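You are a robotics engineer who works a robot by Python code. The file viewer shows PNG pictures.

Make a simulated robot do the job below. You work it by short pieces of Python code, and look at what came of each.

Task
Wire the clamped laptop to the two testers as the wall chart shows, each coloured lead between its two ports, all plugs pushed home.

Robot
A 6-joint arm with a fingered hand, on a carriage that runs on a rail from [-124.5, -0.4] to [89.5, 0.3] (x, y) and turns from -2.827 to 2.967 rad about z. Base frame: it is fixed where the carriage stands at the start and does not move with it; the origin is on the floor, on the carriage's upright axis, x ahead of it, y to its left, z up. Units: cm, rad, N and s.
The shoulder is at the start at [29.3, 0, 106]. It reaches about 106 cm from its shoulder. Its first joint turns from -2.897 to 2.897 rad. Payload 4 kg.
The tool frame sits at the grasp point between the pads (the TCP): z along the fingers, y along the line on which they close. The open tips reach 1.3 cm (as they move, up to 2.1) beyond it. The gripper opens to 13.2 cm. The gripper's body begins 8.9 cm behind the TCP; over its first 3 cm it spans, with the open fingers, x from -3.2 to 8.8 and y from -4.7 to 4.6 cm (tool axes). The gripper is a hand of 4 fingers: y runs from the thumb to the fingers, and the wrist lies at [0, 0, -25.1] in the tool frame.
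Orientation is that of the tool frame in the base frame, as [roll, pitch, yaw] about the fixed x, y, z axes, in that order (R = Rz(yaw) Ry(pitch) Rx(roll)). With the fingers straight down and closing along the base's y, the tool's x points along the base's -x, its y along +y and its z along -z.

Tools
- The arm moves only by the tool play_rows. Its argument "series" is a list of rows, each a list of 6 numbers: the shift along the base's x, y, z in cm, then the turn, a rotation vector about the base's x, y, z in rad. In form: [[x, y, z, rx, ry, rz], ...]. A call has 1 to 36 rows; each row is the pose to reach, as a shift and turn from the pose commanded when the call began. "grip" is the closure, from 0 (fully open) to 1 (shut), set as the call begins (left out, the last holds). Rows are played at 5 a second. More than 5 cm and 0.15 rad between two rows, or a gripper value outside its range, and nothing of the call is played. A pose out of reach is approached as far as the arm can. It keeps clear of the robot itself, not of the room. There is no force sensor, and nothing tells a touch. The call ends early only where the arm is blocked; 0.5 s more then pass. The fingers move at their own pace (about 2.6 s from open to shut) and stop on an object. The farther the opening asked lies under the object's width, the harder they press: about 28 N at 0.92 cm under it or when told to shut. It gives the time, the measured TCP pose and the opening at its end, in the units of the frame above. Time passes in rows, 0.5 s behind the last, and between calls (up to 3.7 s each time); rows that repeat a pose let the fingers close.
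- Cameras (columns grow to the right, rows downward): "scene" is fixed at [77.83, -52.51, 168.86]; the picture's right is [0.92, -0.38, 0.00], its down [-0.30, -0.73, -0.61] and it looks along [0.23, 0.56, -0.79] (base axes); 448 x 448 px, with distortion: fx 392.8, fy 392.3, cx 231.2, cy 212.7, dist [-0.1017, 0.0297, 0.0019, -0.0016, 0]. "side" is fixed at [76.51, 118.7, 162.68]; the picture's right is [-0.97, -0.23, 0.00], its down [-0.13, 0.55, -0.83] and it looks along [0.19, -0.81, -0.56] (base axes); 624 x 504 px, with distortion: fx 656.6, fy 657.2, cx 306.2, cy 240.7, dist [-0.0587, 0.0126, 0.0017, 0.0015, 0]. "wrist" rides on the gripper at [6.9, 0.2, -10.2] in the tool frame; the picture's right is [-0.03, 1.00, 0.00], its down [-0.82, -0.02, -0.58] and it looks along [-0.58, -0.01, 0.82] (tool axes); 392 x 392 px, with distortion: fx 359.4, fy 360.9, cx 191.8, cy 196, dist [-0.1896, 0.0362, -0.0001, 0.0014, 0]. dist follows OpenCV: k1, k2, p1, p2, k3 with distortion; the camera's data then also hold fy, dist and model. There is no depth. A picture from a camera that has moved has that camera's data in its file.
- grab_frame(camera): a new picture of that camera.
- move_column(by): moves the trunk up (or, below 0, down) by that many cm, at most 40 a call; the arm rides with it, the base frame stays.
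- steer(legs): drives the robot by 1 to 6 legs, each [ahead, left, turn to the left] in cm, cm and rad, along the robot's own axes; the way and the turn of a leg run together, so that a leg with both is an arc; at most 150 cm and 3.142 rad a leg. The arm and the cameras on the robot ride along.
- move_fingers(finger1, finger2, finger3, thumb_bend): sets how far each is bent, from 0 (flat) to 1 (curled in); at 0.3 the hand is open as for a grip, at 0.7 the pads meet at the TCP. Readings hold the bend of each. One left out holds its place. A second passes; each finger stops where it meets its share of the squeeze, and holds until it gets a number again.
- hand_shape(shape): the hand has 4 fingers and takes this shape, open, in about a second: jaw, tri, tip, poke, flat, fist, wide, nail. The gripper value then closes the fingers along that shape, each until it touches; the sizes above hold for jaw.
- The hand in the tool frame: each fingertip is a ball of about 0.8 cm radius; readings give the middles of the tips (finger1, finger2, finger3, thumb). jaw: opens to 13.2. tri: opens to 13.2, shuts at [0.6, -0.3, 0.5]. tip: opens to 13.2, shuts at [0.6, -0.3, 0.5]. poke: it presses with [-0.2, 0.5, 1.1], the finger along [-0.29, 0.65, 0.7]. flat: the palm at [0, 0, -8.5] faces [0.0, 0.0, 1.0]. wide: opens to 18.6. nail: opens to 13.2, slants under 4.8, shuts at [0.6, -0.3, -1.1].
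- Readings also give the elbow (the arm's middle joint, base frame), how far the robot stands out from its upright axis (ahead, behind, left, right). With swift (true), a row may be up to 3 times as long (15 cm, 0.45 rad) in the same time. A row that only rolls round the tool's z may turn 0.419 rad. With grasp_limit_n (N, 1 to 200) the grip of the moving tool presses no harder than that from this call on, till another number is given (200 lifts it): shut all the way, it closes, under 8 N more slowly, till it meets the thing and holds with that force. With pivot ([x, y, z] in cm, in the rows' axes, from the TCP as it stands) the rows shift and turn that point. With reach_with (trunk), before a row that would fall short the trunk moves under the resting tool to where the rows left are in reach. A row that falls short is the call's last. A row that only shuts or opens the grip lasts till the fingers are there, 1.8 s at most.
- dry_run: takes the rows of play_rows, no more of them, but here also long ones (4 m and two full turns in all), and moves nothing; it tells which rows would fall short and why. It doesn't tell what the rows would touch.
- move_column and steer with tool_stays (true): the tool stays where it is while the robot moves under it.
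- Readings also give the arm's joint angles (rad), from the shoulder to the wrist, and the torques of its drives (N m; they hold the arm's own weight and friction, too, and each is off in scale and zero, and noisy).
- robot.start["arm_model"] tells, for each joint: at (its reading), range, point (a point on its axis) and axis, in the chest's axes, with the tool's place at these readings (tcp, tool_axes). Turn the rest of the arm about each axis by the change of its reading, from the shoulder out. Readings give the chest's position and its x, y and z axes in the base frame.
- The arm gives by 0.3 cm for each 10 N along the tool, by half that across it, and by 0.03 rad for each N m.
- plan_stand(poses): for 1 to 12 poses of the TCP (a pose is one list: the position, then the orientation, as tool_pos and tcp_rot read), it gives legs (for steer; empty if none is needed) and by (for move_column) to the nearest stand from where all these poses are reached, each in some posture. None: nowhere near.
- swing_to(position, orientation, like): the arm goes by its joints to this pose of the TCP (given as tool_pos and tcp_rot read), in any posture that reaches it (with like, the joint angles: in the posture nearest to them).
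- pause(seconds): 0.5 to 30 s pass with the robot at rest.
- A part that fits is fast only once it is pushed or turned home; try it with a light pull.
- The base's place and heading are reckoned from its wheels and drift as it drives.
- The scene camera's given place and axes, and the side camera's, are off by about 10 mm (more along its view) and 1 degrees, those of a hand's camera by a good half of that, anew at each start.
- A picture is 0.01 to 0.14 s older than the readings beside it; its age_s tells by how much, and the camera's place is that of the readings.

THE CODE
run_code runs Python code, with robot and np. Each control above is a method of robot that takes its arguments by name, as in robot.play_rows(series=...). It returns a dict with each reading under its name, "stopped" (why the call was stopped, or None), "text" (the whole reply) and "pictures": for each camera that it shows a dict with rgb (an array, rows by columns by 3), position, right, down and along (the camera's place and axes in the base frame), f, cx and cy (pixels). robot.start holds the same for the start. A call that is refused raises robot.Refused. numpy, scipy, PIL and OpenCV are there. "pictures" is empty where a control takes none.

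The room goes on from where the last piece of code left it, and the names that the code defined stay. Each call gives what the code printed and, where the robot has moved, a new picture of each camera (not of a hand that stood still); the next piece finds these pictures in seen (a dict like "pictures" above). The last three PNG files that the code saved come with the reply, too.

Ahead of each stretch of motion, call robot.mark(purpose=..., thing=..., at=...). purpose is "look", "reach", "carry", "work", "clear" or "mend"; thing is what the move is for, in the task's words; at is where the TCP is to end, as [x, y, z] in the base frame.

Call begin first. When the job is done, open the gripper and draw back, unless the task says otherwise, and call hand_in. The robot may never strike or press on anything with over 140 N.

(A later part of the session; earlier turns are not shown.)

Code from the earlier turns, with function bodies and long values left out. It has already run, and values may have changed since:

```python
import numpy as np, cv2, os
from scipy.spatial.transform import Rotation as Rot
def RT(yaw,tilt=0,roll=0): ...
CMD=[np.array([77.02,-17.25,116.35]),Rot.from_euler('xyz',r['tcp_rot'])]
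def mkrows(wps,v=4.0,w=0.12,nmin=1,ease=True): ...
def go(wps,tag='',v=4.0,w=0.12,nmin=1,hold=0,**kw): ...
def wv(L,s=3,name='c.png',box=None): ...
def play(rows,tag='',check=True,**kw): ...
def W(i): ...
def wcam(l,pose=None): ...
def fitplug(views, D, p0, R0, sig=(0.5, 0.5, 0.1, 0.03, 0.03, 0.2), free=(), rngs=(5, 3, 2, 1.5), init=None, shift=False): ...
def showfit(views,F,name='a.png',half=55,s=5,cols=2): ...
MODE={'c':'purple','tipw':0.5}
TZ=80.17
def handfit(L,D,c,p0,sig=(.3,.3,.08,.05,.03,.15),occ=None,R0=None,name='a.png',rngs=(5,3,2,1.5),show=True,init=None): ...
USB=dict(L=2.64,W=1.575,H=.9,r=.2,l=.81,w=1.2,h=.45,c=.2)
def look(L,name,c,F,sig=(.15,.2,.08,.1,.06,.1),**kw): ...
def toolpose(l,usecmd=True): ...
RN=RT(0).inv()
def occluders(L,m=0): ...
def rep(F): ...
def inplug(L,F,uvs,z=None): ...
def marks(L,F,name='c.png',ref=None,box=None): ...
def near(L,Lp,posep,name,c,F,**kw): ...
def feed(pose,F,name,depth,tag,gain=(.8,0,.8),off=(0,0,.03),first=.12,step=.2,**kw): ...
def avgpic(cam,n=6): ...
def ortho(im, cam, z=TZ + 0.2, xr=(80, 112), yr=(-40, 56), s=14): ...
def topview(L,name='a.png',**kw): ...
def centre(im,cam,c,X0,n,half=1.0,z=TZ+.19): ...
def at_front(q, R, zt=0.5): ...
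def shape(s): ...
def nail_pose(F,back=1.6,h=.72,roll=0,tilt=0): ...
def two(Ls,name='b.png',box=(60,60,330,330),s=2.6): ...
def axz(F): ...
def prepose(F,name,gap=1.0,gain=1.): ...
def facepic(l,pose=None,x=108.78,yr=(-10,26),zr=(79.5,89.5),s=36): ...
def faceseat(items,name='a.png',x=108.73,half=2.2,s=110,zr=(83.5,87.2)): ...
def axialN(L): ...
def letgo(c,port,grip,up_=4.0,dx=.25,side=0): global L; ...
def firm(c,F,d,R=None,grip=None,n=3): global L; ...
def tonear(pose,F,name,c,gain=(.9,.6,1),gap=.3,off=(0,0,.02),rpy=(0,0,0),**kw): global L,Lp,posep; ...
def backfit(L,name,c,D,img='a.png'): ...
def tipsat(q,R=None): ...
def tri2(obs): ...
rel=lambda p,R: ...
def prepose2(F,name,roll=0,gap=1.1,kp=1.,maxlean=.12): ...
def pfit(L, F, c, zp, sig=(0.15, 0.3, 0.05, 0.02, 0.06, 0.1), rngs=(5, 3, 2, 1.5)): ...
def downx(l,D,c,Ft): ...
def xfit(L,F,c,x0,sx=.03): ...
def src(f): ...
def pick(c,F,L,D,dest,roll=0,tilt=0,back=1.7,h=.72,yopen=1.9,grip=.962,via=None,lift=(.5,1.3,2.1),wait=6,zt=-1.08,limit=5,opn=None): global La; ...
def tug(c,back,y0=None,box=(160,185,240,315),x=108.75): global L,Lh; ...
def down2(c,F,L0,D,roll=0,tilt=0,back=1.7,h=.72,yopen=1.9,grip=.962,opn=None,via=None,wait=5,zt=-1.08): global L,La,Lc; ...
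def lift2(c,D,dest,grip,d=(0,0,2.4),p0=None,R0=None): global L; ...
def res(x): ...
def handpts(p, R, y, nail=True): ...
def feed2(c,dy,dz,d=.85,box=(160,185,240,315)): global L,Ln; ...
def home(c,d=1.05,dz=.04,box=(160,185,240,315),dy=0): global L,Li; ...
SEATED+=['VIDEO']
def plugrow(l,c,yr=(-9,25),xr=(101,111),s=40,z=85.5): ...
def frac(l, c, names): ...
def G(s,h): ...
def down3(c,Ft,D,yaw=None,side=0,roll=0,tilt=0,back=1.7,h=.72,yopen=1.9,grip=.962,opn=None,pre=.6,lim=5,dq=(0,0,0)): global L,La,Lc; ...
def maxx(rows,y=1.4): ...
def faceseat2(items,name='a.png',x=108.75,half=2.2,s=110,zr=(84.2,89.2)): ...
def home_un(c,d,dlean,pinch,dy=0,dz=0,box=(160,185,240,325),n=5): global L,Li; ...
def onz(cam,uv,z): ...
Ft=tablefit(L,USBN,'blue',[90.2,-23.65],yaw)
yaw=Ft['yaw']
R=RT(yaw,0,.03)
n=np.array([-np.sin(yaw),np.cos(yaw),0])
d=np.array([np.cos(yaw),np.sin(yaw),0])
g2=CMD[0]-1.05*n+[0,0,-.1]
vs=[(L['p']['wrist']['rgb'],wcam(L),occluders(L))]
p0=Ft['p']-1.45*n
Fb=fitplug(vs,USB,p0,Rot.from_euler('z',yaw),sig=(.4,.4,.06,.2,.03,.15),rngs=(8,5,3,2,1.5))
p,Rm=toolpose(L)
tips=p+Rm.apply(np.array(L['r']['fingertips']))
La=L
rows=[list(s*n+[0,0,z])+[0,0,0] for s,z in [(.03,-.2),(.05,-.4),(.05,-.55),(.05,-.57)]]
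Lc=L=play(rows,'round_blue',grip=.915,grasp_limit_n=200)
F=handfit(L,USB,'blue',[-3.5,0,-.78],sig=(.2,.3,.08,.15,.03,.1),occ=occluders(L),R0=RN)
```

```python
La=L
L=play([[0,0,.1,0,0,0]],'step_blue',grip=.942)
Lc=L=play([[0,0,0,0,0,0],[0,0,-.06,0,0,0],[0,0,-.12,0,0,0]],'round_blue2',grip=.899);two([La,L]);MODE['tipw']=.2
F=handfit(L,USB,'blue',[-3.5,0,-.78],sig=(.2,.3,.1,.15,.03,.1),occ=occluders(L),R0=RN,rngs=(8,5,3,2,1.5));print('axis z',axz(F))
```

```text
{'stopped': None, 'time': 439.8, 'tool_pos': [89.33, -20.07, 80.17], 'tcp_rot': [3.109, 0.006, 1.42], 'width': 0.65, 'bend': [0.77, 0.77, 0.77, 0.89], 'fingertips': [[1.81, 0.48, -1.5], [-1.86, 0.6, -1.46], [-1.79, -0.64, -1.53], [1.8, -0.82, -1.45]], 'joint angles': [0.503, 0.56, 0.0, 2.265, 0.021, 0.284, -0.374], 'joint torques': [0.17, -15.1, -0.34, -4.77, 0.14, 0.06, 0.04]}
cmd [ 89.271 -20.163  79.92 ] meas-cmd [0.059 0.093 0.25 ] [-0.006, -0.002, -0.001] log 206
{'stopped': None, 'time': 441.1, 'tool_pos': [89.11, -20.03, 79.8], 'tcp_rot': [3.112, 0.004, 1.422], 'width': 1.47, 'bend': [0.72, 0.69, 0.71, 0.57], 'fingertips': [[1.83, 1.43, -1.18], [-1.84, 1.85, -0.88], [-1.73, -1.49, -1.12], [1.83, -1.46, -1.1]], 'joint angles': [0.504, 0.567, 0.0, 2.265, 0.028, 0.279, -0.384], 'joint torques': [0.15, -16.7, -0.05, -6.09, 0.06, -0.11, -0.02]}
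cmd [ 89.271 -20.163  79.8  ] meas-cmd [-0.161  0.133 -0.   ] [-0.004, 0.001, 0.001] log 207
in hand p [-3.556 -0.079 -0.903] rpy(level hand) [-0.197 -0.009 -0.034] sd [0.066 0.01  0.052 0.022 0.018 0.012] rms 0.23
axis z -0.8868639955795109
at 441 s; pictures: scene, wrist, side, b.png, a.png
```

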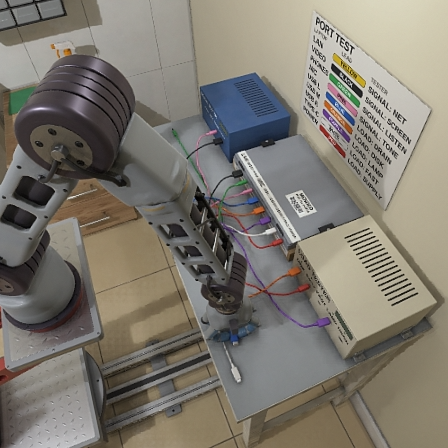

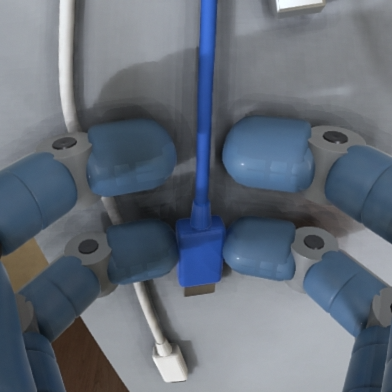

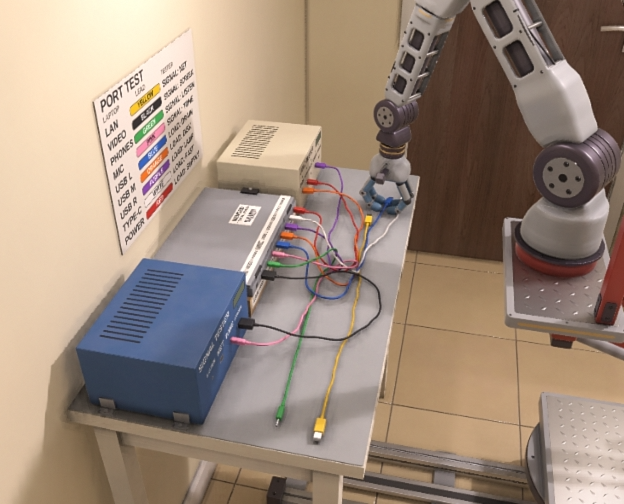

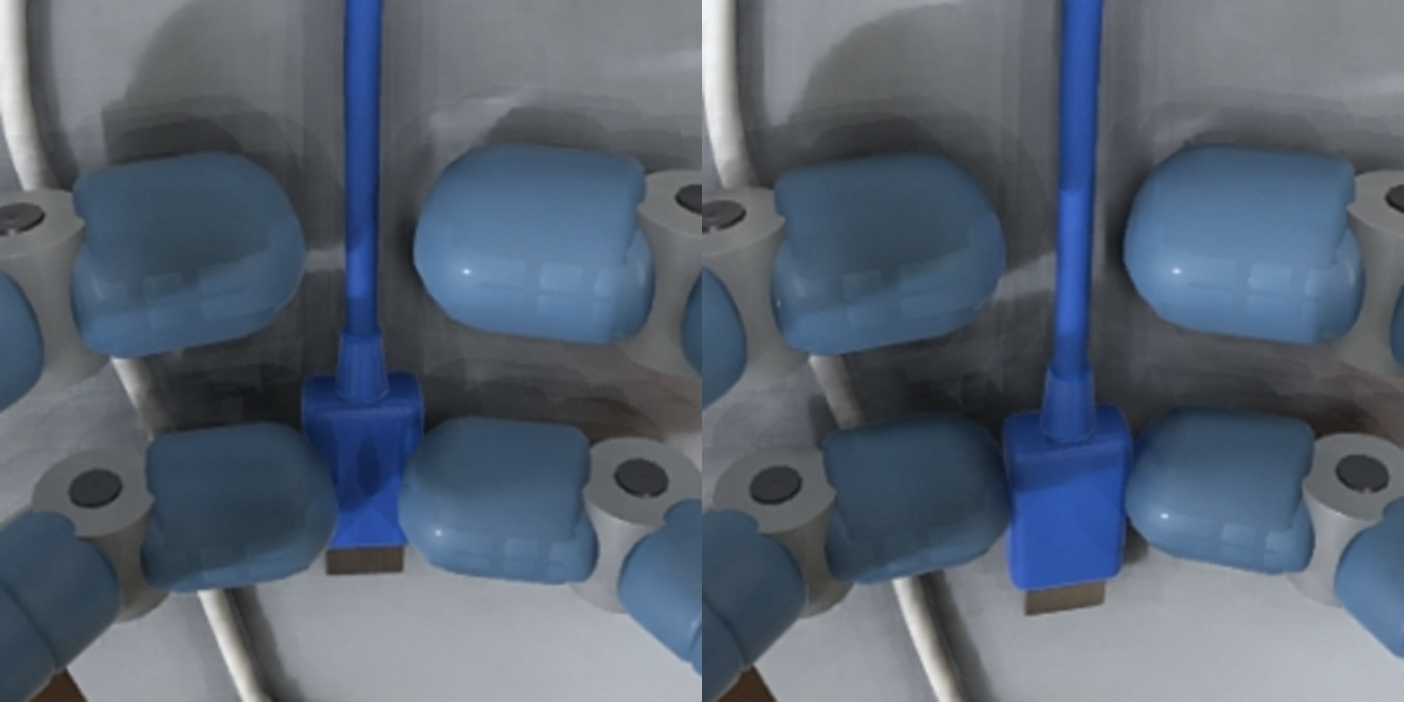

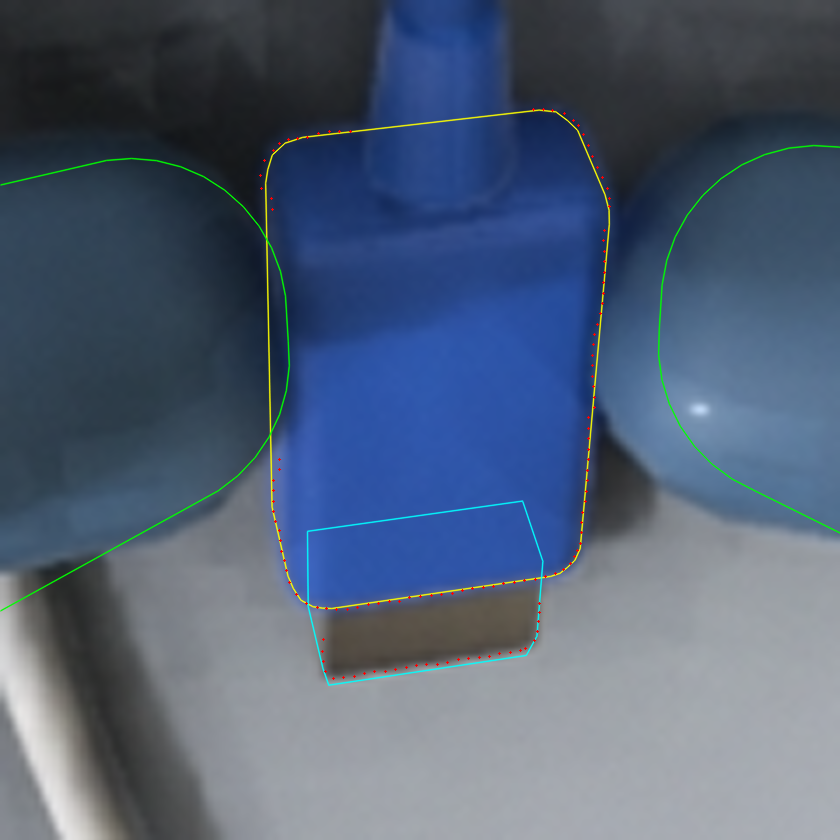

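```python
La=L
Lc=L=play([[0,0,0,0,0,0]]*2,'close_blue',grip=.962,grasp_limit_n=5);two([La,L]);MODE['tipw']=.2
F=handfit(L,USB,'blue',F['p'],sig=(.2,.3,.1,.15,.03,.1),occ=occluders(L),R0=F['R'],rngs=(8,5,3,2,1.5));print('axis z',axz(F))
```

```text
{'stopped': None, 'time': 443.3, 'tool_pos': [89.11, -20.03, 79.84], 'tcp_rot': [3.112, 0.003, 1.422], 'width': 0.69, 'bend': [0.75, 0.72, 0.71, 0.87], 'fingertips': [[1.79, 0.84, -1.29], [-1.81, 1.35, -0.93], [-1.8, -1.54, -0.97], [1.8, -0.91, -1.19]], 'joint angles': [0.506, 0.567, 0.0, 2.264, 0.033, 0.281, -0.387], 'joint torques': [0.0, -17.38, -0.23, -5.98, -0.02, -0.12, 0.05]}
cmd [ 89.271 -20.163  79.8  ] meas-cmd [-0.161  0.133  0.04 ] [-0.003, 0.001, 0.001] log 208
in hand p [-3.564 -0.134 -0.913] rpy(level hand) [-0.107 -0.009 -0.023] sd [0.066 0.015 0.051 0.024 0.019 0.011] rms 0.24
axis z -0.8980002131064054
at 443 s; pictures: scene, wrist, side, b.png, a.png
```

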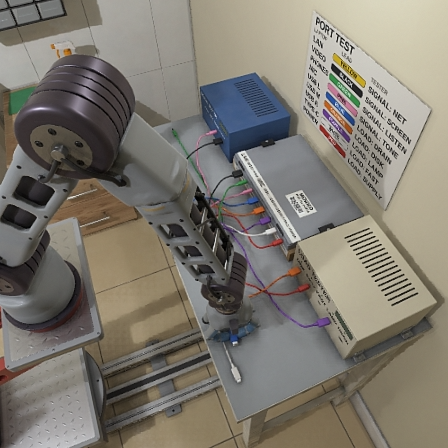

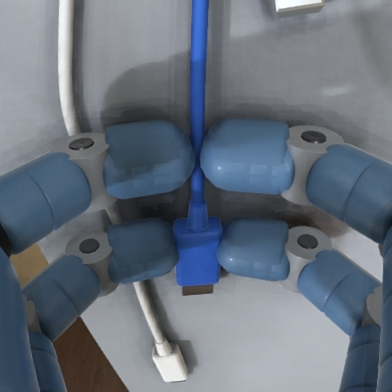

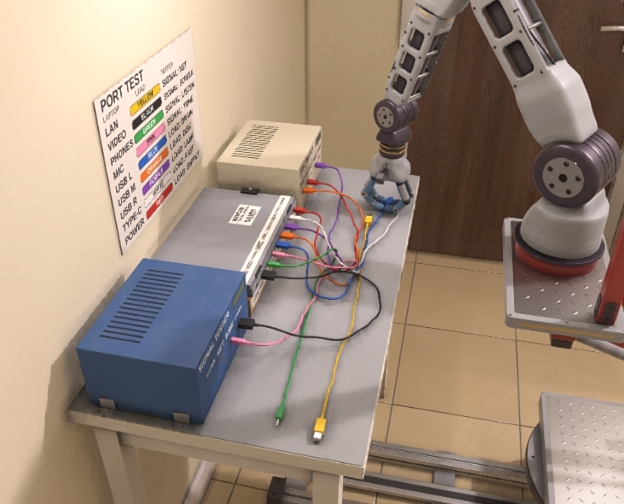

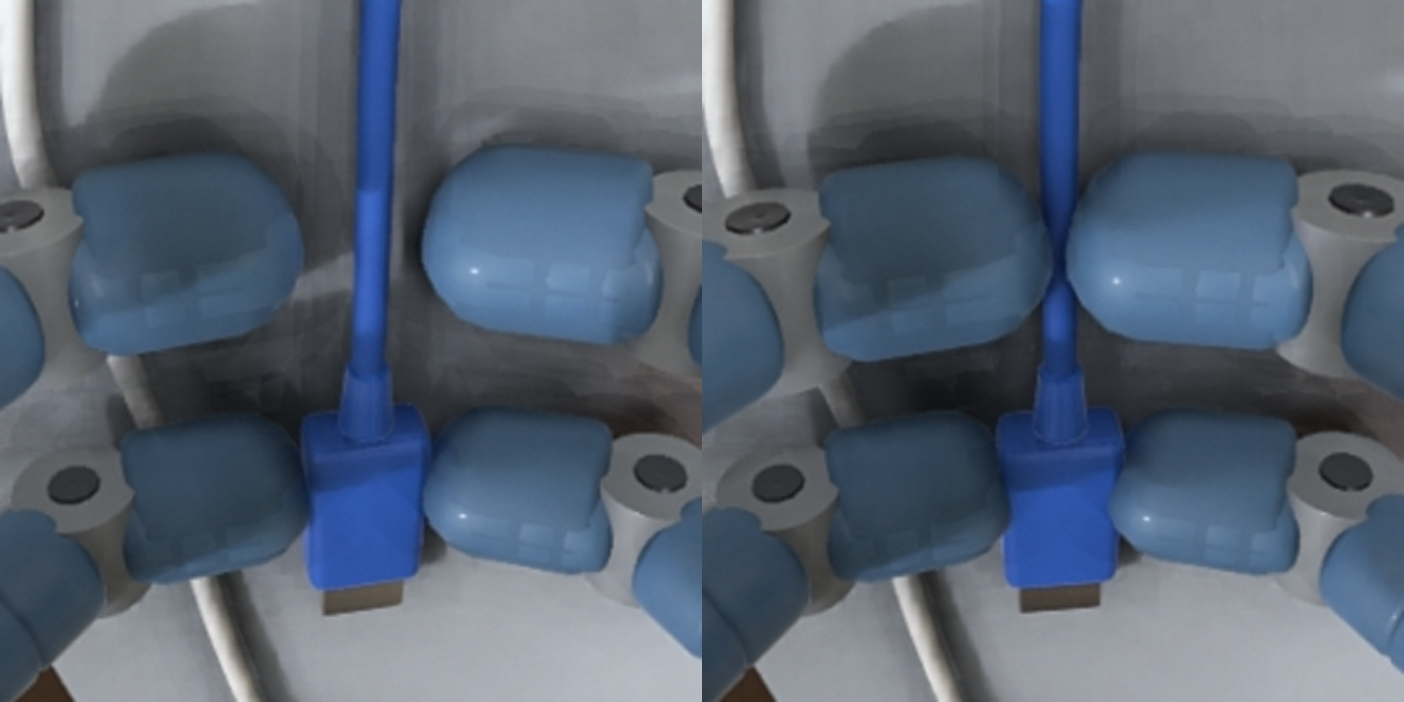

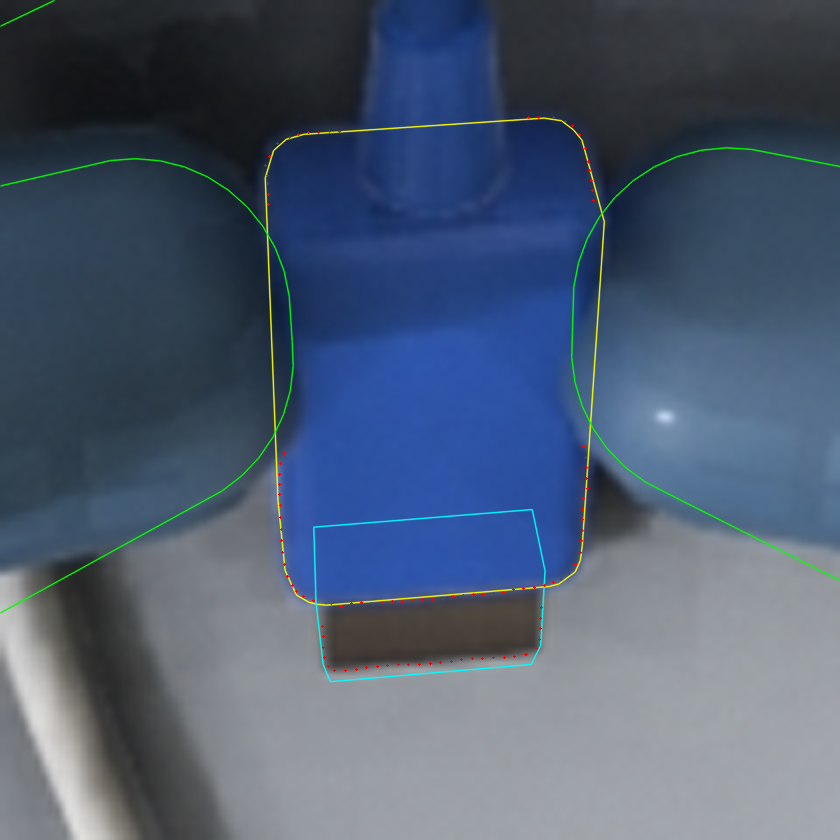

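```python
F=lift2('blue',USB,'DRAIN',.962,d=(0,-.6,2.6),p0=[-3.55,-.05,-.8],R0=F['R']);marks(L,F,ref=Lc);topview(L,'b.png',s=15)
```

```text
{'stopped': None, 'time': 444.8, 'tool_pos': [89.16, -20.68, 82.44], 'tcp_rot': [3.113, 0.0, 1.422], 'width': 0.51, 'bend': [0.75, 0.72, 0.71, 0.6], 'fingertips': [[1.76, 0.81, -1.24], [-1.81, 1.35, -0.93], [-1.81, -1.38, -0.91], [1.8, -0.91, -1.19]], 'joint angles': [0.517, 0.51, 0.0, 2.255, 0.03, 0.349, -0.396], 'joint torques': [-0.03, -16.36, -0.39, -6.83, -0.02, -0.1, 0.05]}
cmd [ 89.271 -20.763  82.4  ] meas-cmd [-0.111  0.083  0.04 ] [0.0, 0.001, 0.001] log 209
in hand p [-3.534 -0.097 -0.782] rpy(level hand) [-0.078  0.029 -0.018] sd [0.044 0.011 0.04  0.023 0.011 0.007] rms 0.28
axis z -0.8324619109093173
model marks [204.113 228.833 281.977 292.103 215.819]
at 445 s; pictures: scene, wrist, side, a.png, c.png, b.png
```

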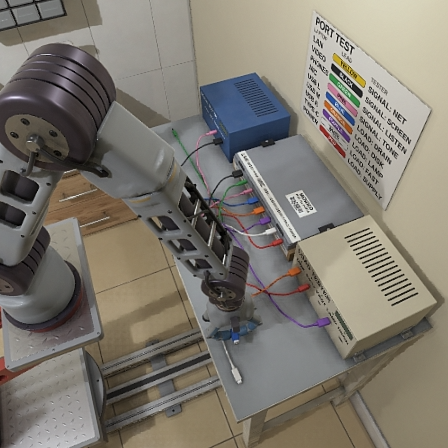

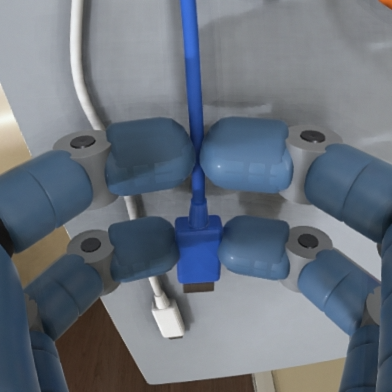

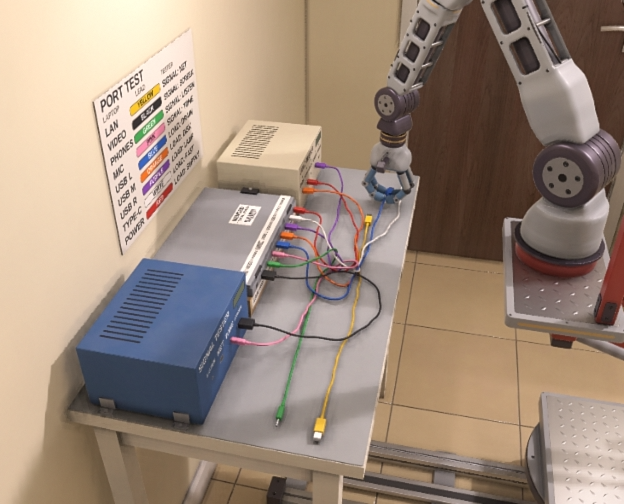

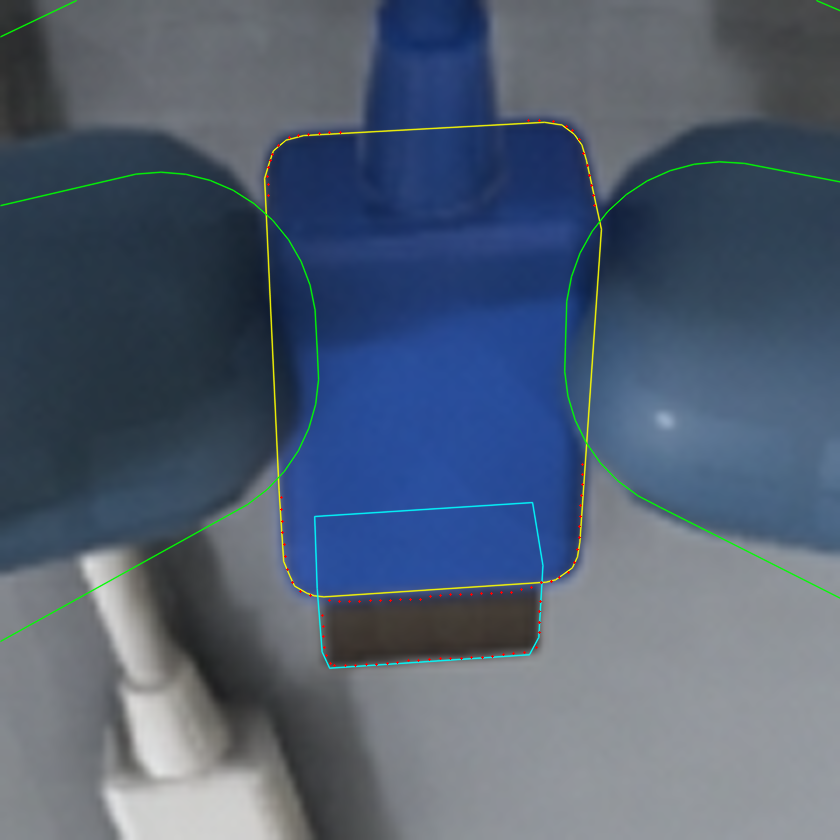

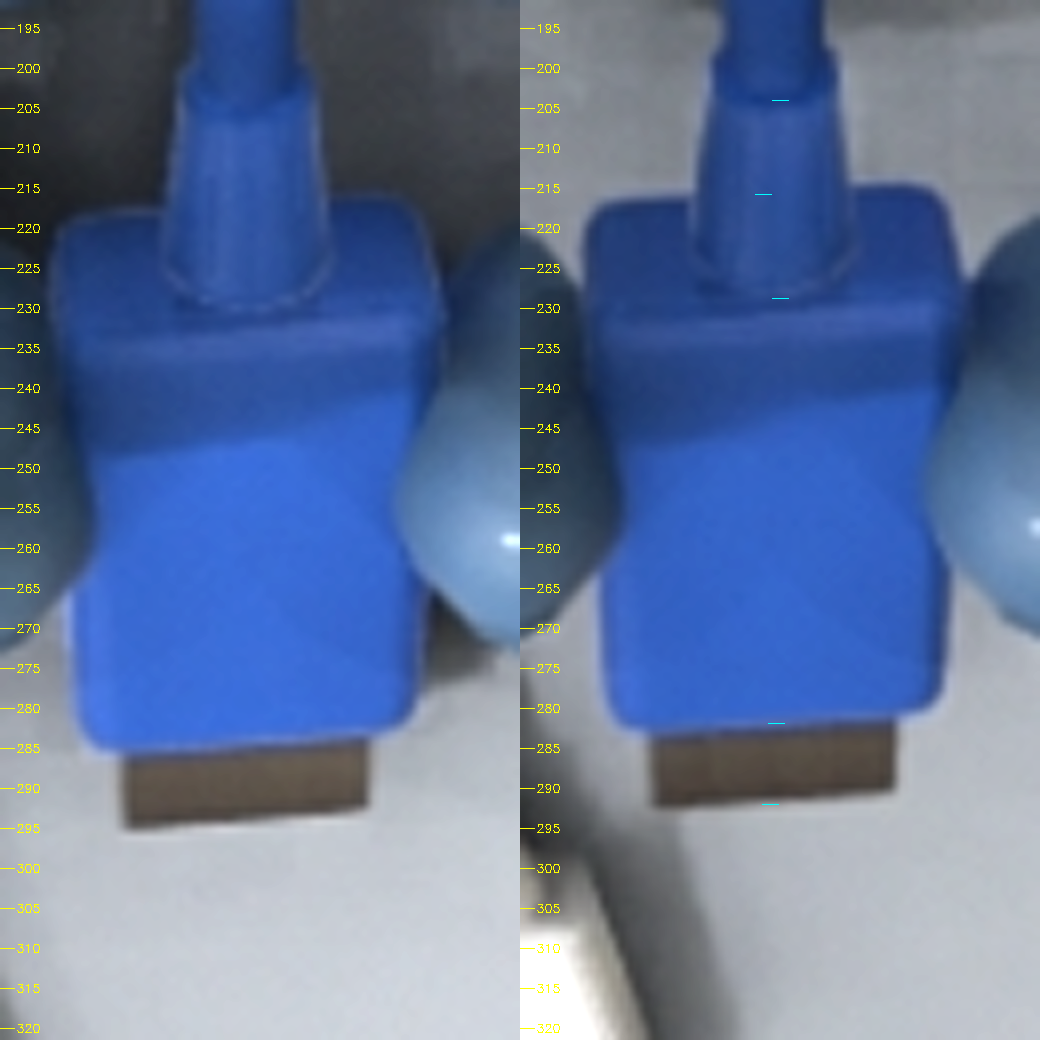

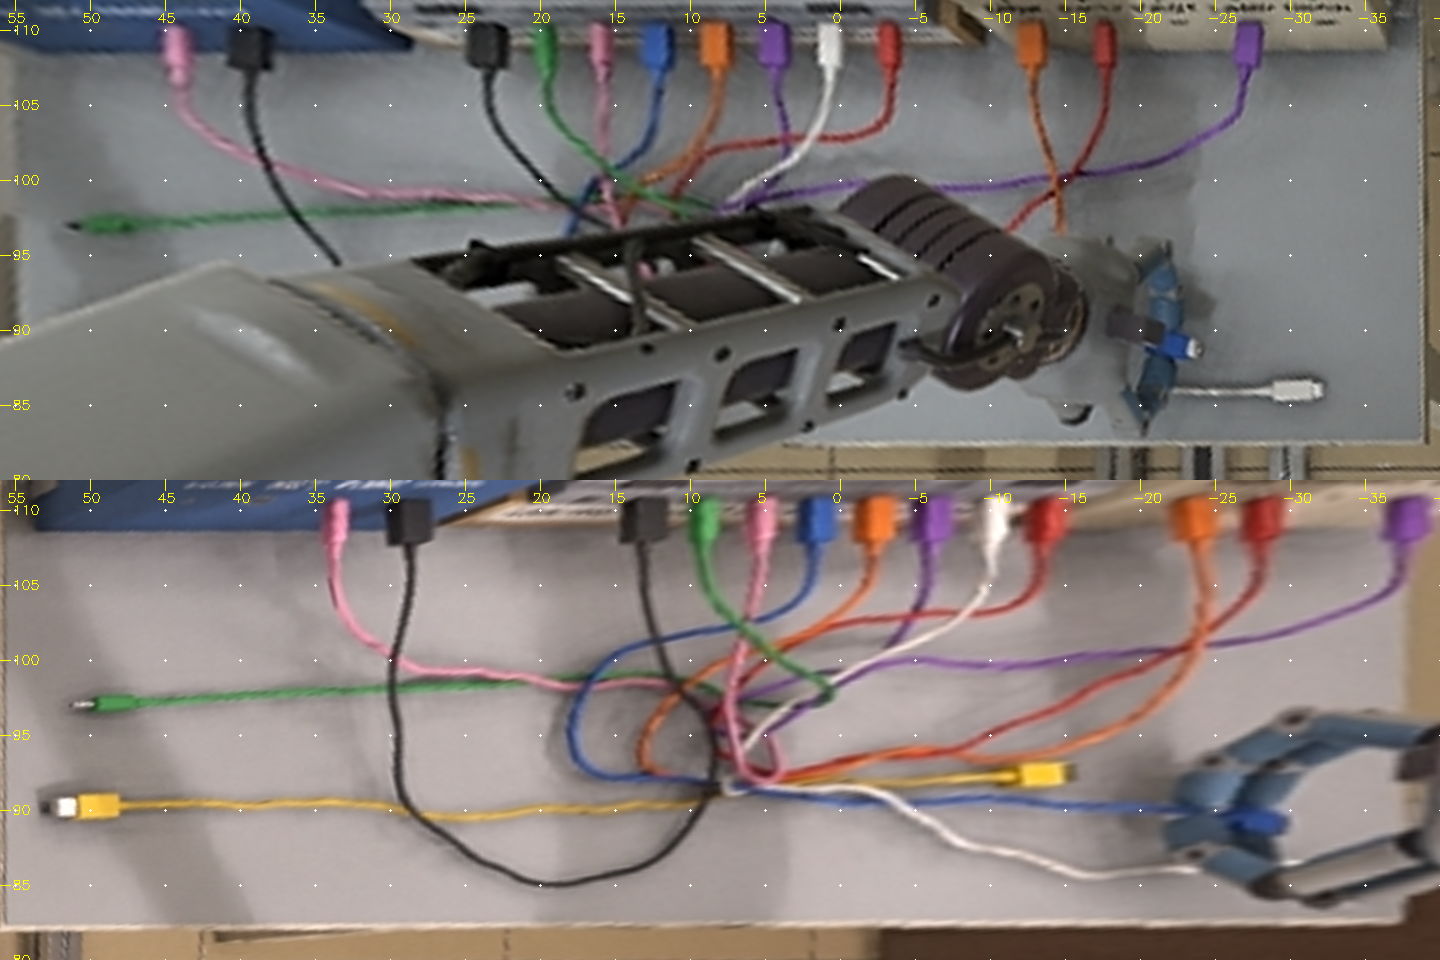

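```python
wps=[([89.8,-24,88.5],RT(-1.6,0,.05)),([95,-28.5,92],RT(-1.15,0,.07))]
rows=mkrows(wps,v=2.2,w=.13);print(maxx(rows))
L=play(rows,'over_blue2');MODE['tipw']=.3
F=handfit(L,USB,'blue',F['p'],sig=(.06,.2,.2,.1,.1,.1),occ=occluders(L),R0=F['R']);topview(L,'b.png',s=15)
```

```text
[94.3 94.3 94.4 94.5 93.4 94.6 94.6 96.1 96.9]
{'stopped': None, 'time': 447.2, 'tool_pos': [95.08, -28.36, 92.14], 'tcp_rot': [3.068, -0.002, 1.992], 'width': 0.6, 'bend': [0.73, 0.72, 0.72, 0.6], 'fingertips': [[1.84, 1.11, -1.05], [-1.81, 1.35, -0.93], [-1.79, -1.31, -0.99], [1.78, -1.0, -1.08]], 'joint angles': [0.618, 0.457, 0.0, 1.946, 0.099, 0.705, -1.115], 'joint torques': [-0.22, -17.91, -0.32, -10.64, 0.0, -0.18, 0.02]}
cmd [ 95.  -28.5  92. ] meas-cmd [0.08 0.14 0.14] [0.003, -0.002, 0.0] log 210
in hand p [-3.568 -0.055 -0.955] rpy(level hand) [-0.075 -0.07  -0.026] sd [0.048 0.015 0.035 0.022 0.017 0.009] rms 0.21
at 448 s; pictures: scene, wrist, side, a.png, b.png
```

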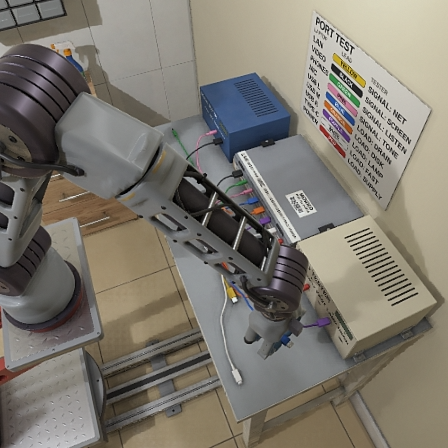

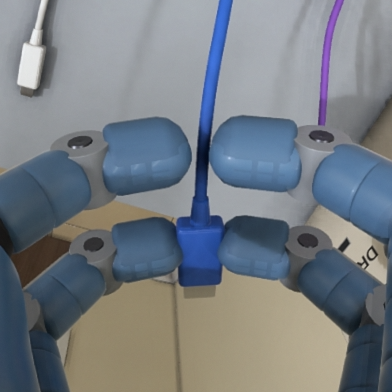

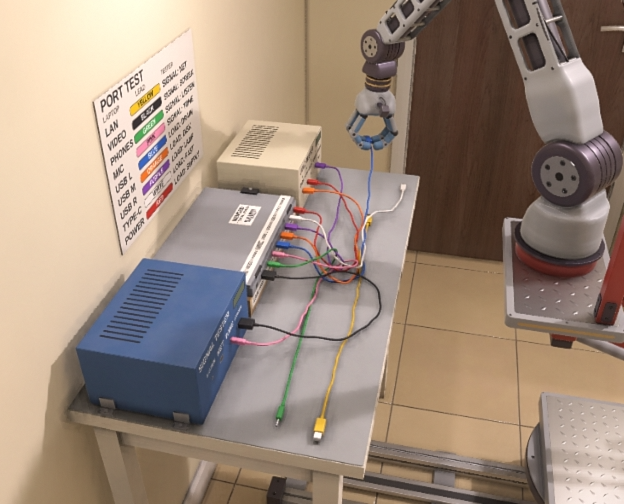

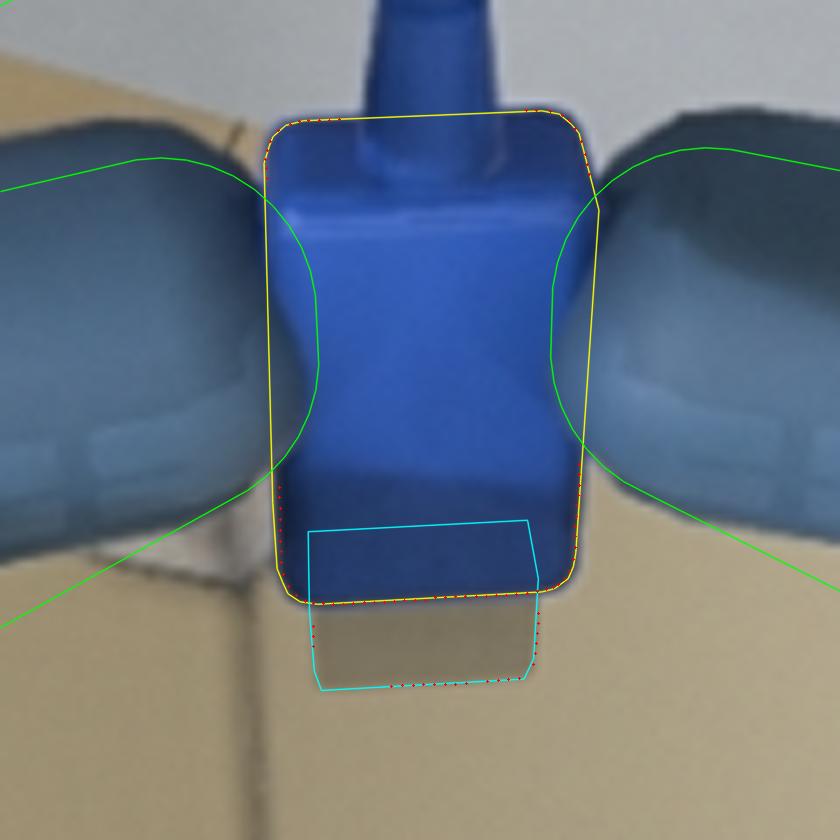

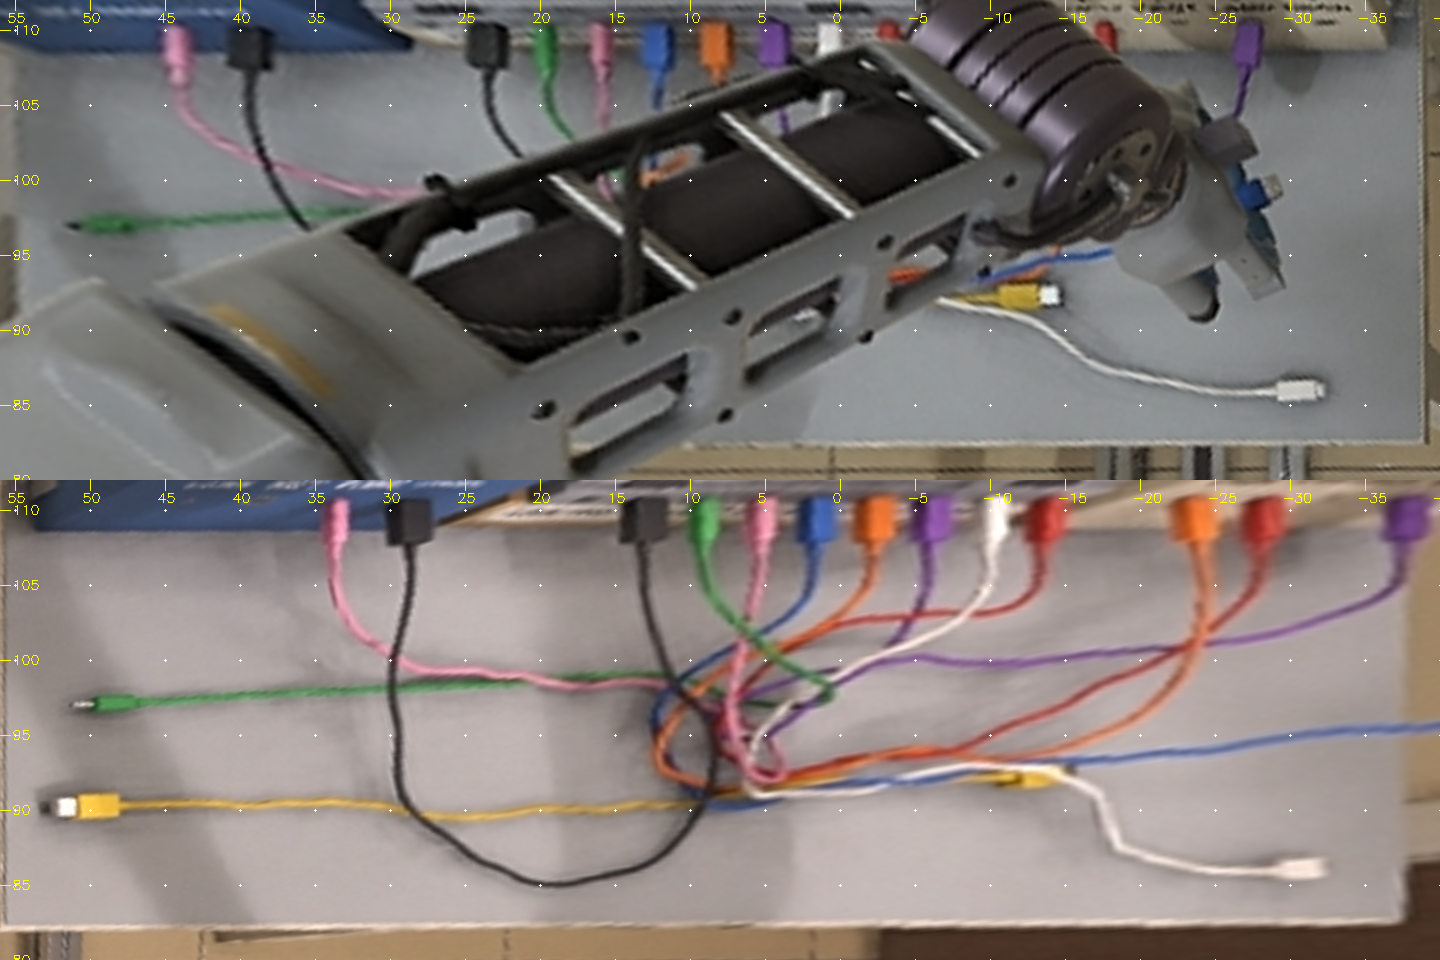

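```python
p1,R1=prepose2(F,'DRAIN',roll=.075,gap=1.2,maxlean=.04)
wps=[([99.6,-32.3,88.8],RT(-.5,0,.07)),([102,-33.4,85.6],R1),(p1,R1)]
rows=mkrows(wps,v=2.0,w=.12);print(maxx(rows),p1)
L=play(rows,'pre_blue2');MODE['tipw']=.15
pose,F=look(L,'DRAIN','blue',F,skip=SEATED);topview(L,'c.png',s=15)
```

```text
[ 97.3  98.  100.4 101.1 101.7 102.2 102.7 103.5 103.4 103.3 103.3 103.9 104.8 105.4] [103.137 -33.394  84.454]
{'stopped': None, 'time': 450.9, 'tool_pos': [103.2, -33.35, 84.47], 'tcp_rot': [3.062, -0.039, -3.11], 'width': 0.53, 'bend': [0.73, 0.72, 0.72, 0.6], 'fingertips': [[1.84, 1.11, -1.05], [-1.81, 1.35, -0.93], [-1.79, -1.31, -0.99], [1.78, -1.0, -1.08]], 'joint angles': [0.597, 0.794, 0.0, 1.545, 0.054, 0.878, -2.236], 'joint torques': [0.48, -24.85, -0.19, -10.84, 0.0, -0.17, 0.01]}
cmd [103.137 -33.394  84.454] meas-cmd [0.063 0.044 0.016] [0.005, 0.001, 0.003] log 211
in hand p [-3.602 -0.01  -1.051] rpy(level hand) [-0.082 -0.138 -0.001] sd [0.056 0.01  0.046 0.023 0.024 0.011] rms 0.22
port fit: tool [103.14  -33.347  84.386] shift [-0.059 -0.034 -0.124] sd [0.072 0.016 0.058] rot [ 0.  0. -0.] dsize [0.001 0.005] n 22 rms 0.23
tip - port [-1.164  0.12   0.117] plug rpy [-0.003 -0.1    0.021] body front - face -1.97
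at 453 s; pictures: scene, wrist, side, a.png, b.png, c.png
```

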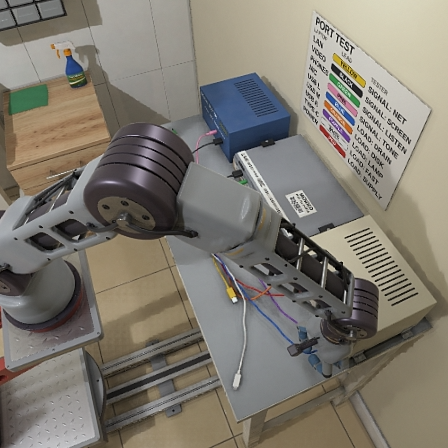

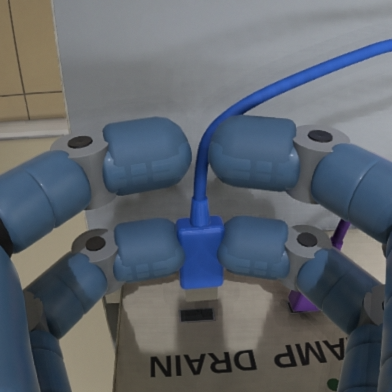

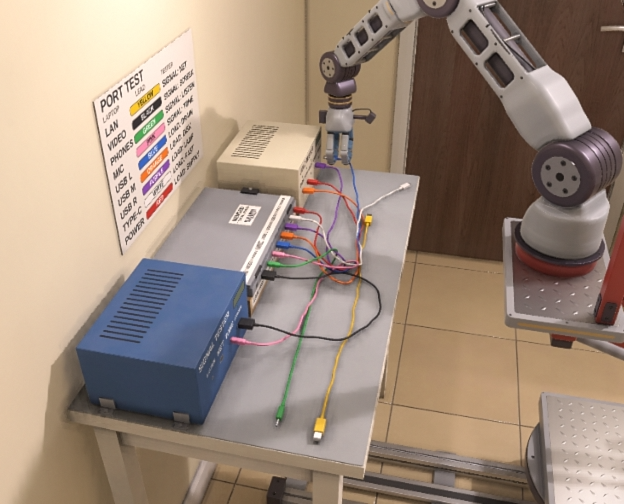

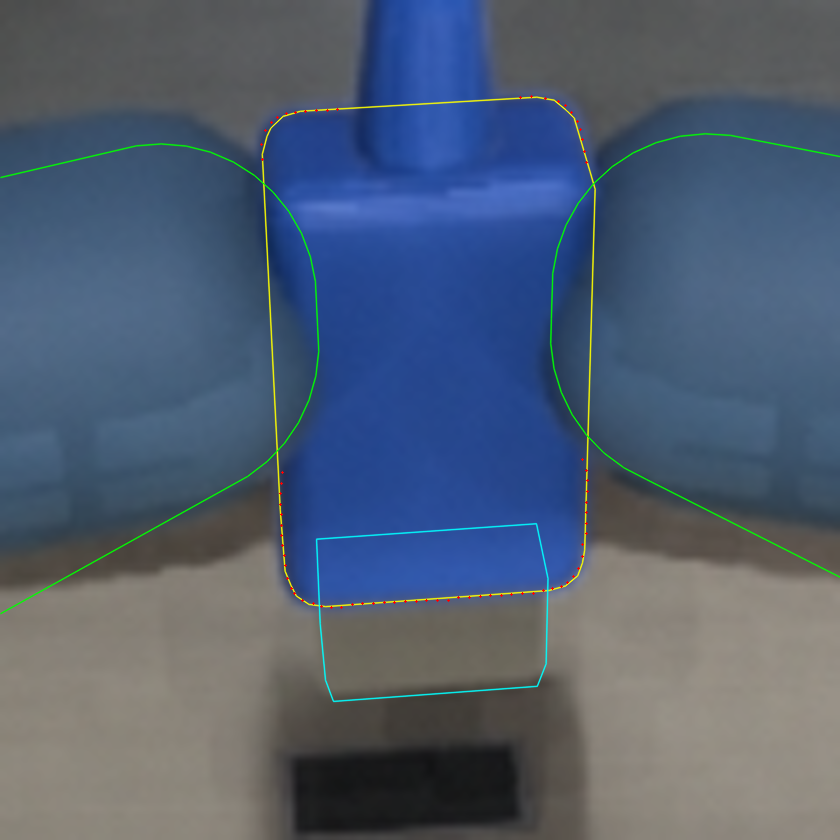

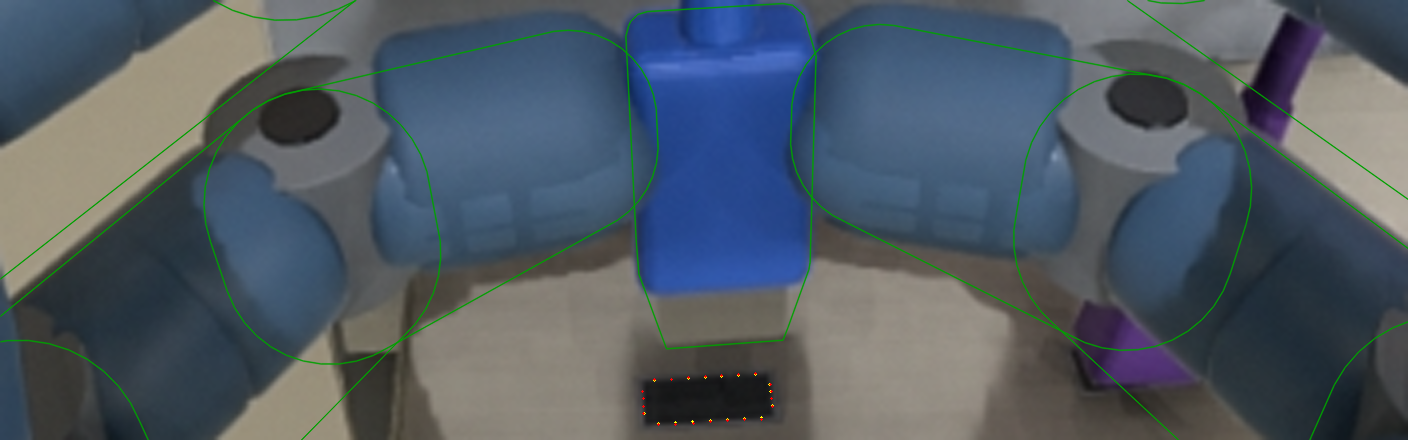

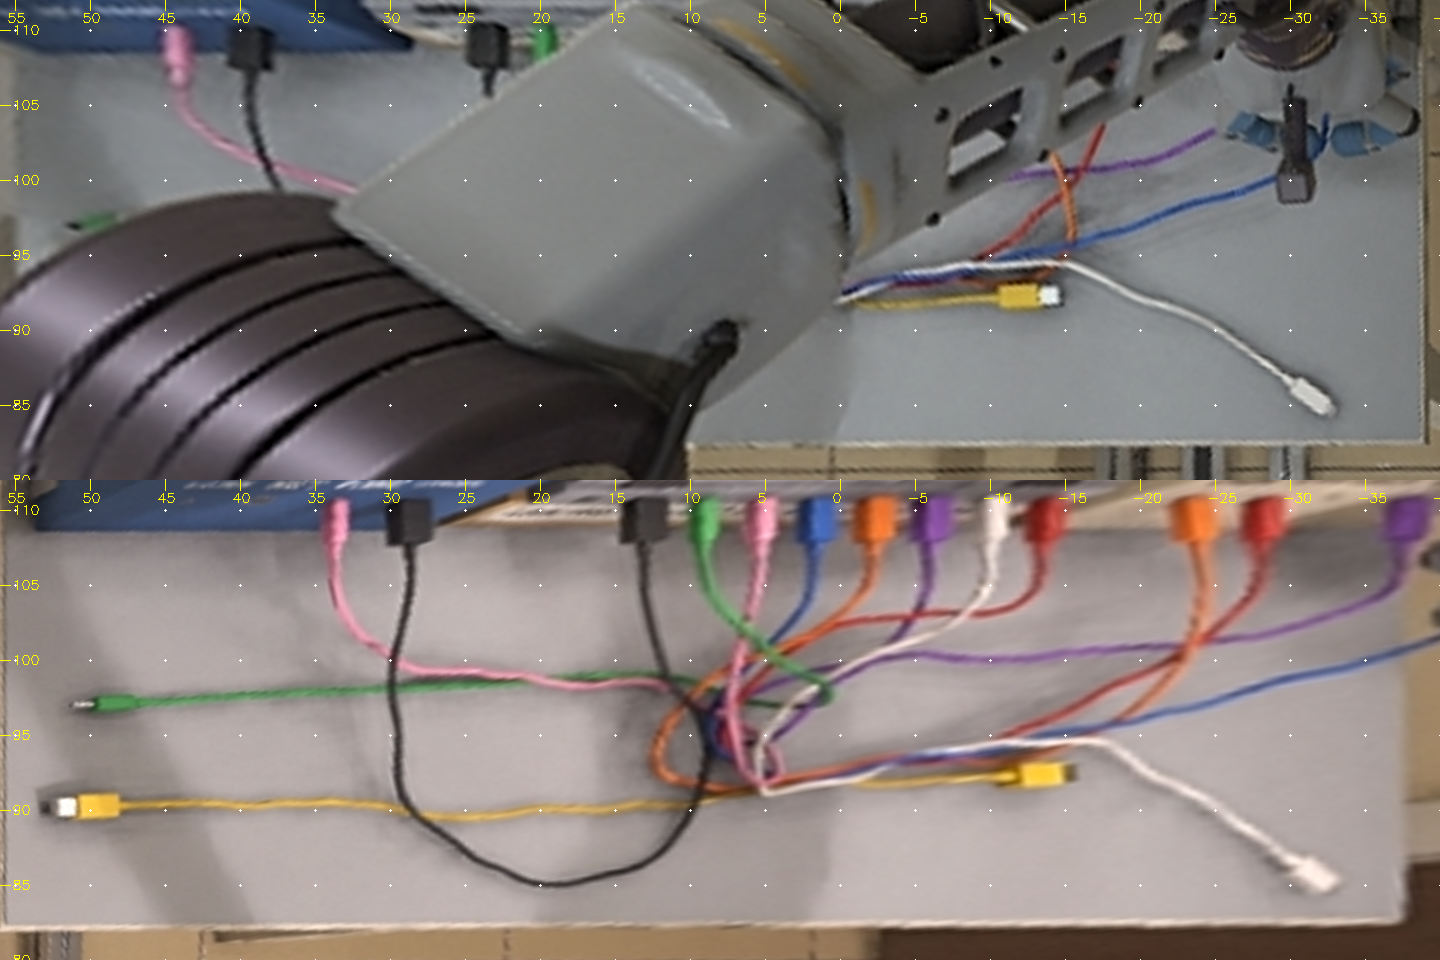

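```python
pose,F=tonear(pose,F,'DRAIN','blue',gain=(.8,.65,1),gap=.3,off=(0,0,.06),skip=SEATED)
```

```text
{'stopped': None, 'time': 454.9, 'tool_pos': [103.88, -33.31, 84.71], 'tcp_rot': [3.064, -0.099, -3.13], 'width': 0.52, 'bend': [0.73, 0.72, 0.73, 0.6], 'fingertips': [[1.85, 0.98, -1.09], [-1.81, 1.35, -0.93], [-1.85, -1.17, -1.13], [1.78, -1.0, -1.08]], 'joint angles': [0.579, 0.831, 0.0, 1.468, 0.012, 0.97, -2.166], 'joint torques': [0.2, -25.3, -0.21, -11.48, -0.08, 0.07, -0.04]}
cmd [103.946 -33.418  84.686] meas-cmd [-0.066  0.108  0.024] [-0.0, -0.004, 0.004] log 212
in hand p [-3.653  0.039 -1.085] rpy(level hand) [-0.109 -0.147  0.009] sd [0.021 0.011 0.021 0.025 0.015 0.012] rms 0.26
pic move [ 0.612 -0.028  0.346] [-0.003  0.093 -0.025] | read move [ 0.713 -0.053  0.173] [-0.001  0.062 -0.021] n 1753 rms 0.97
tip - port [-0.424  0.037  0.084] plug rpy [-0.031 -0.016  0.006] body front - face -1.23
port fit: tool [103.842 -33.379  84.581] shift [-0.071 -0.013 -0.101] sd [0.069 0.015 0.064] rot [ 0.  0. -0.] dsize [0.002 0.001] n 13 rms 0.19
tip - port [-0.355  0.048  0.076] plug rpy [-0.03  -0.048  0.009] body front - face -1.16
model marks [200.586 227.37  288.858 302.363 218.05 ]
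at 455 s; pictures: scene, wrist, side, a.png, b.png, c.png
```

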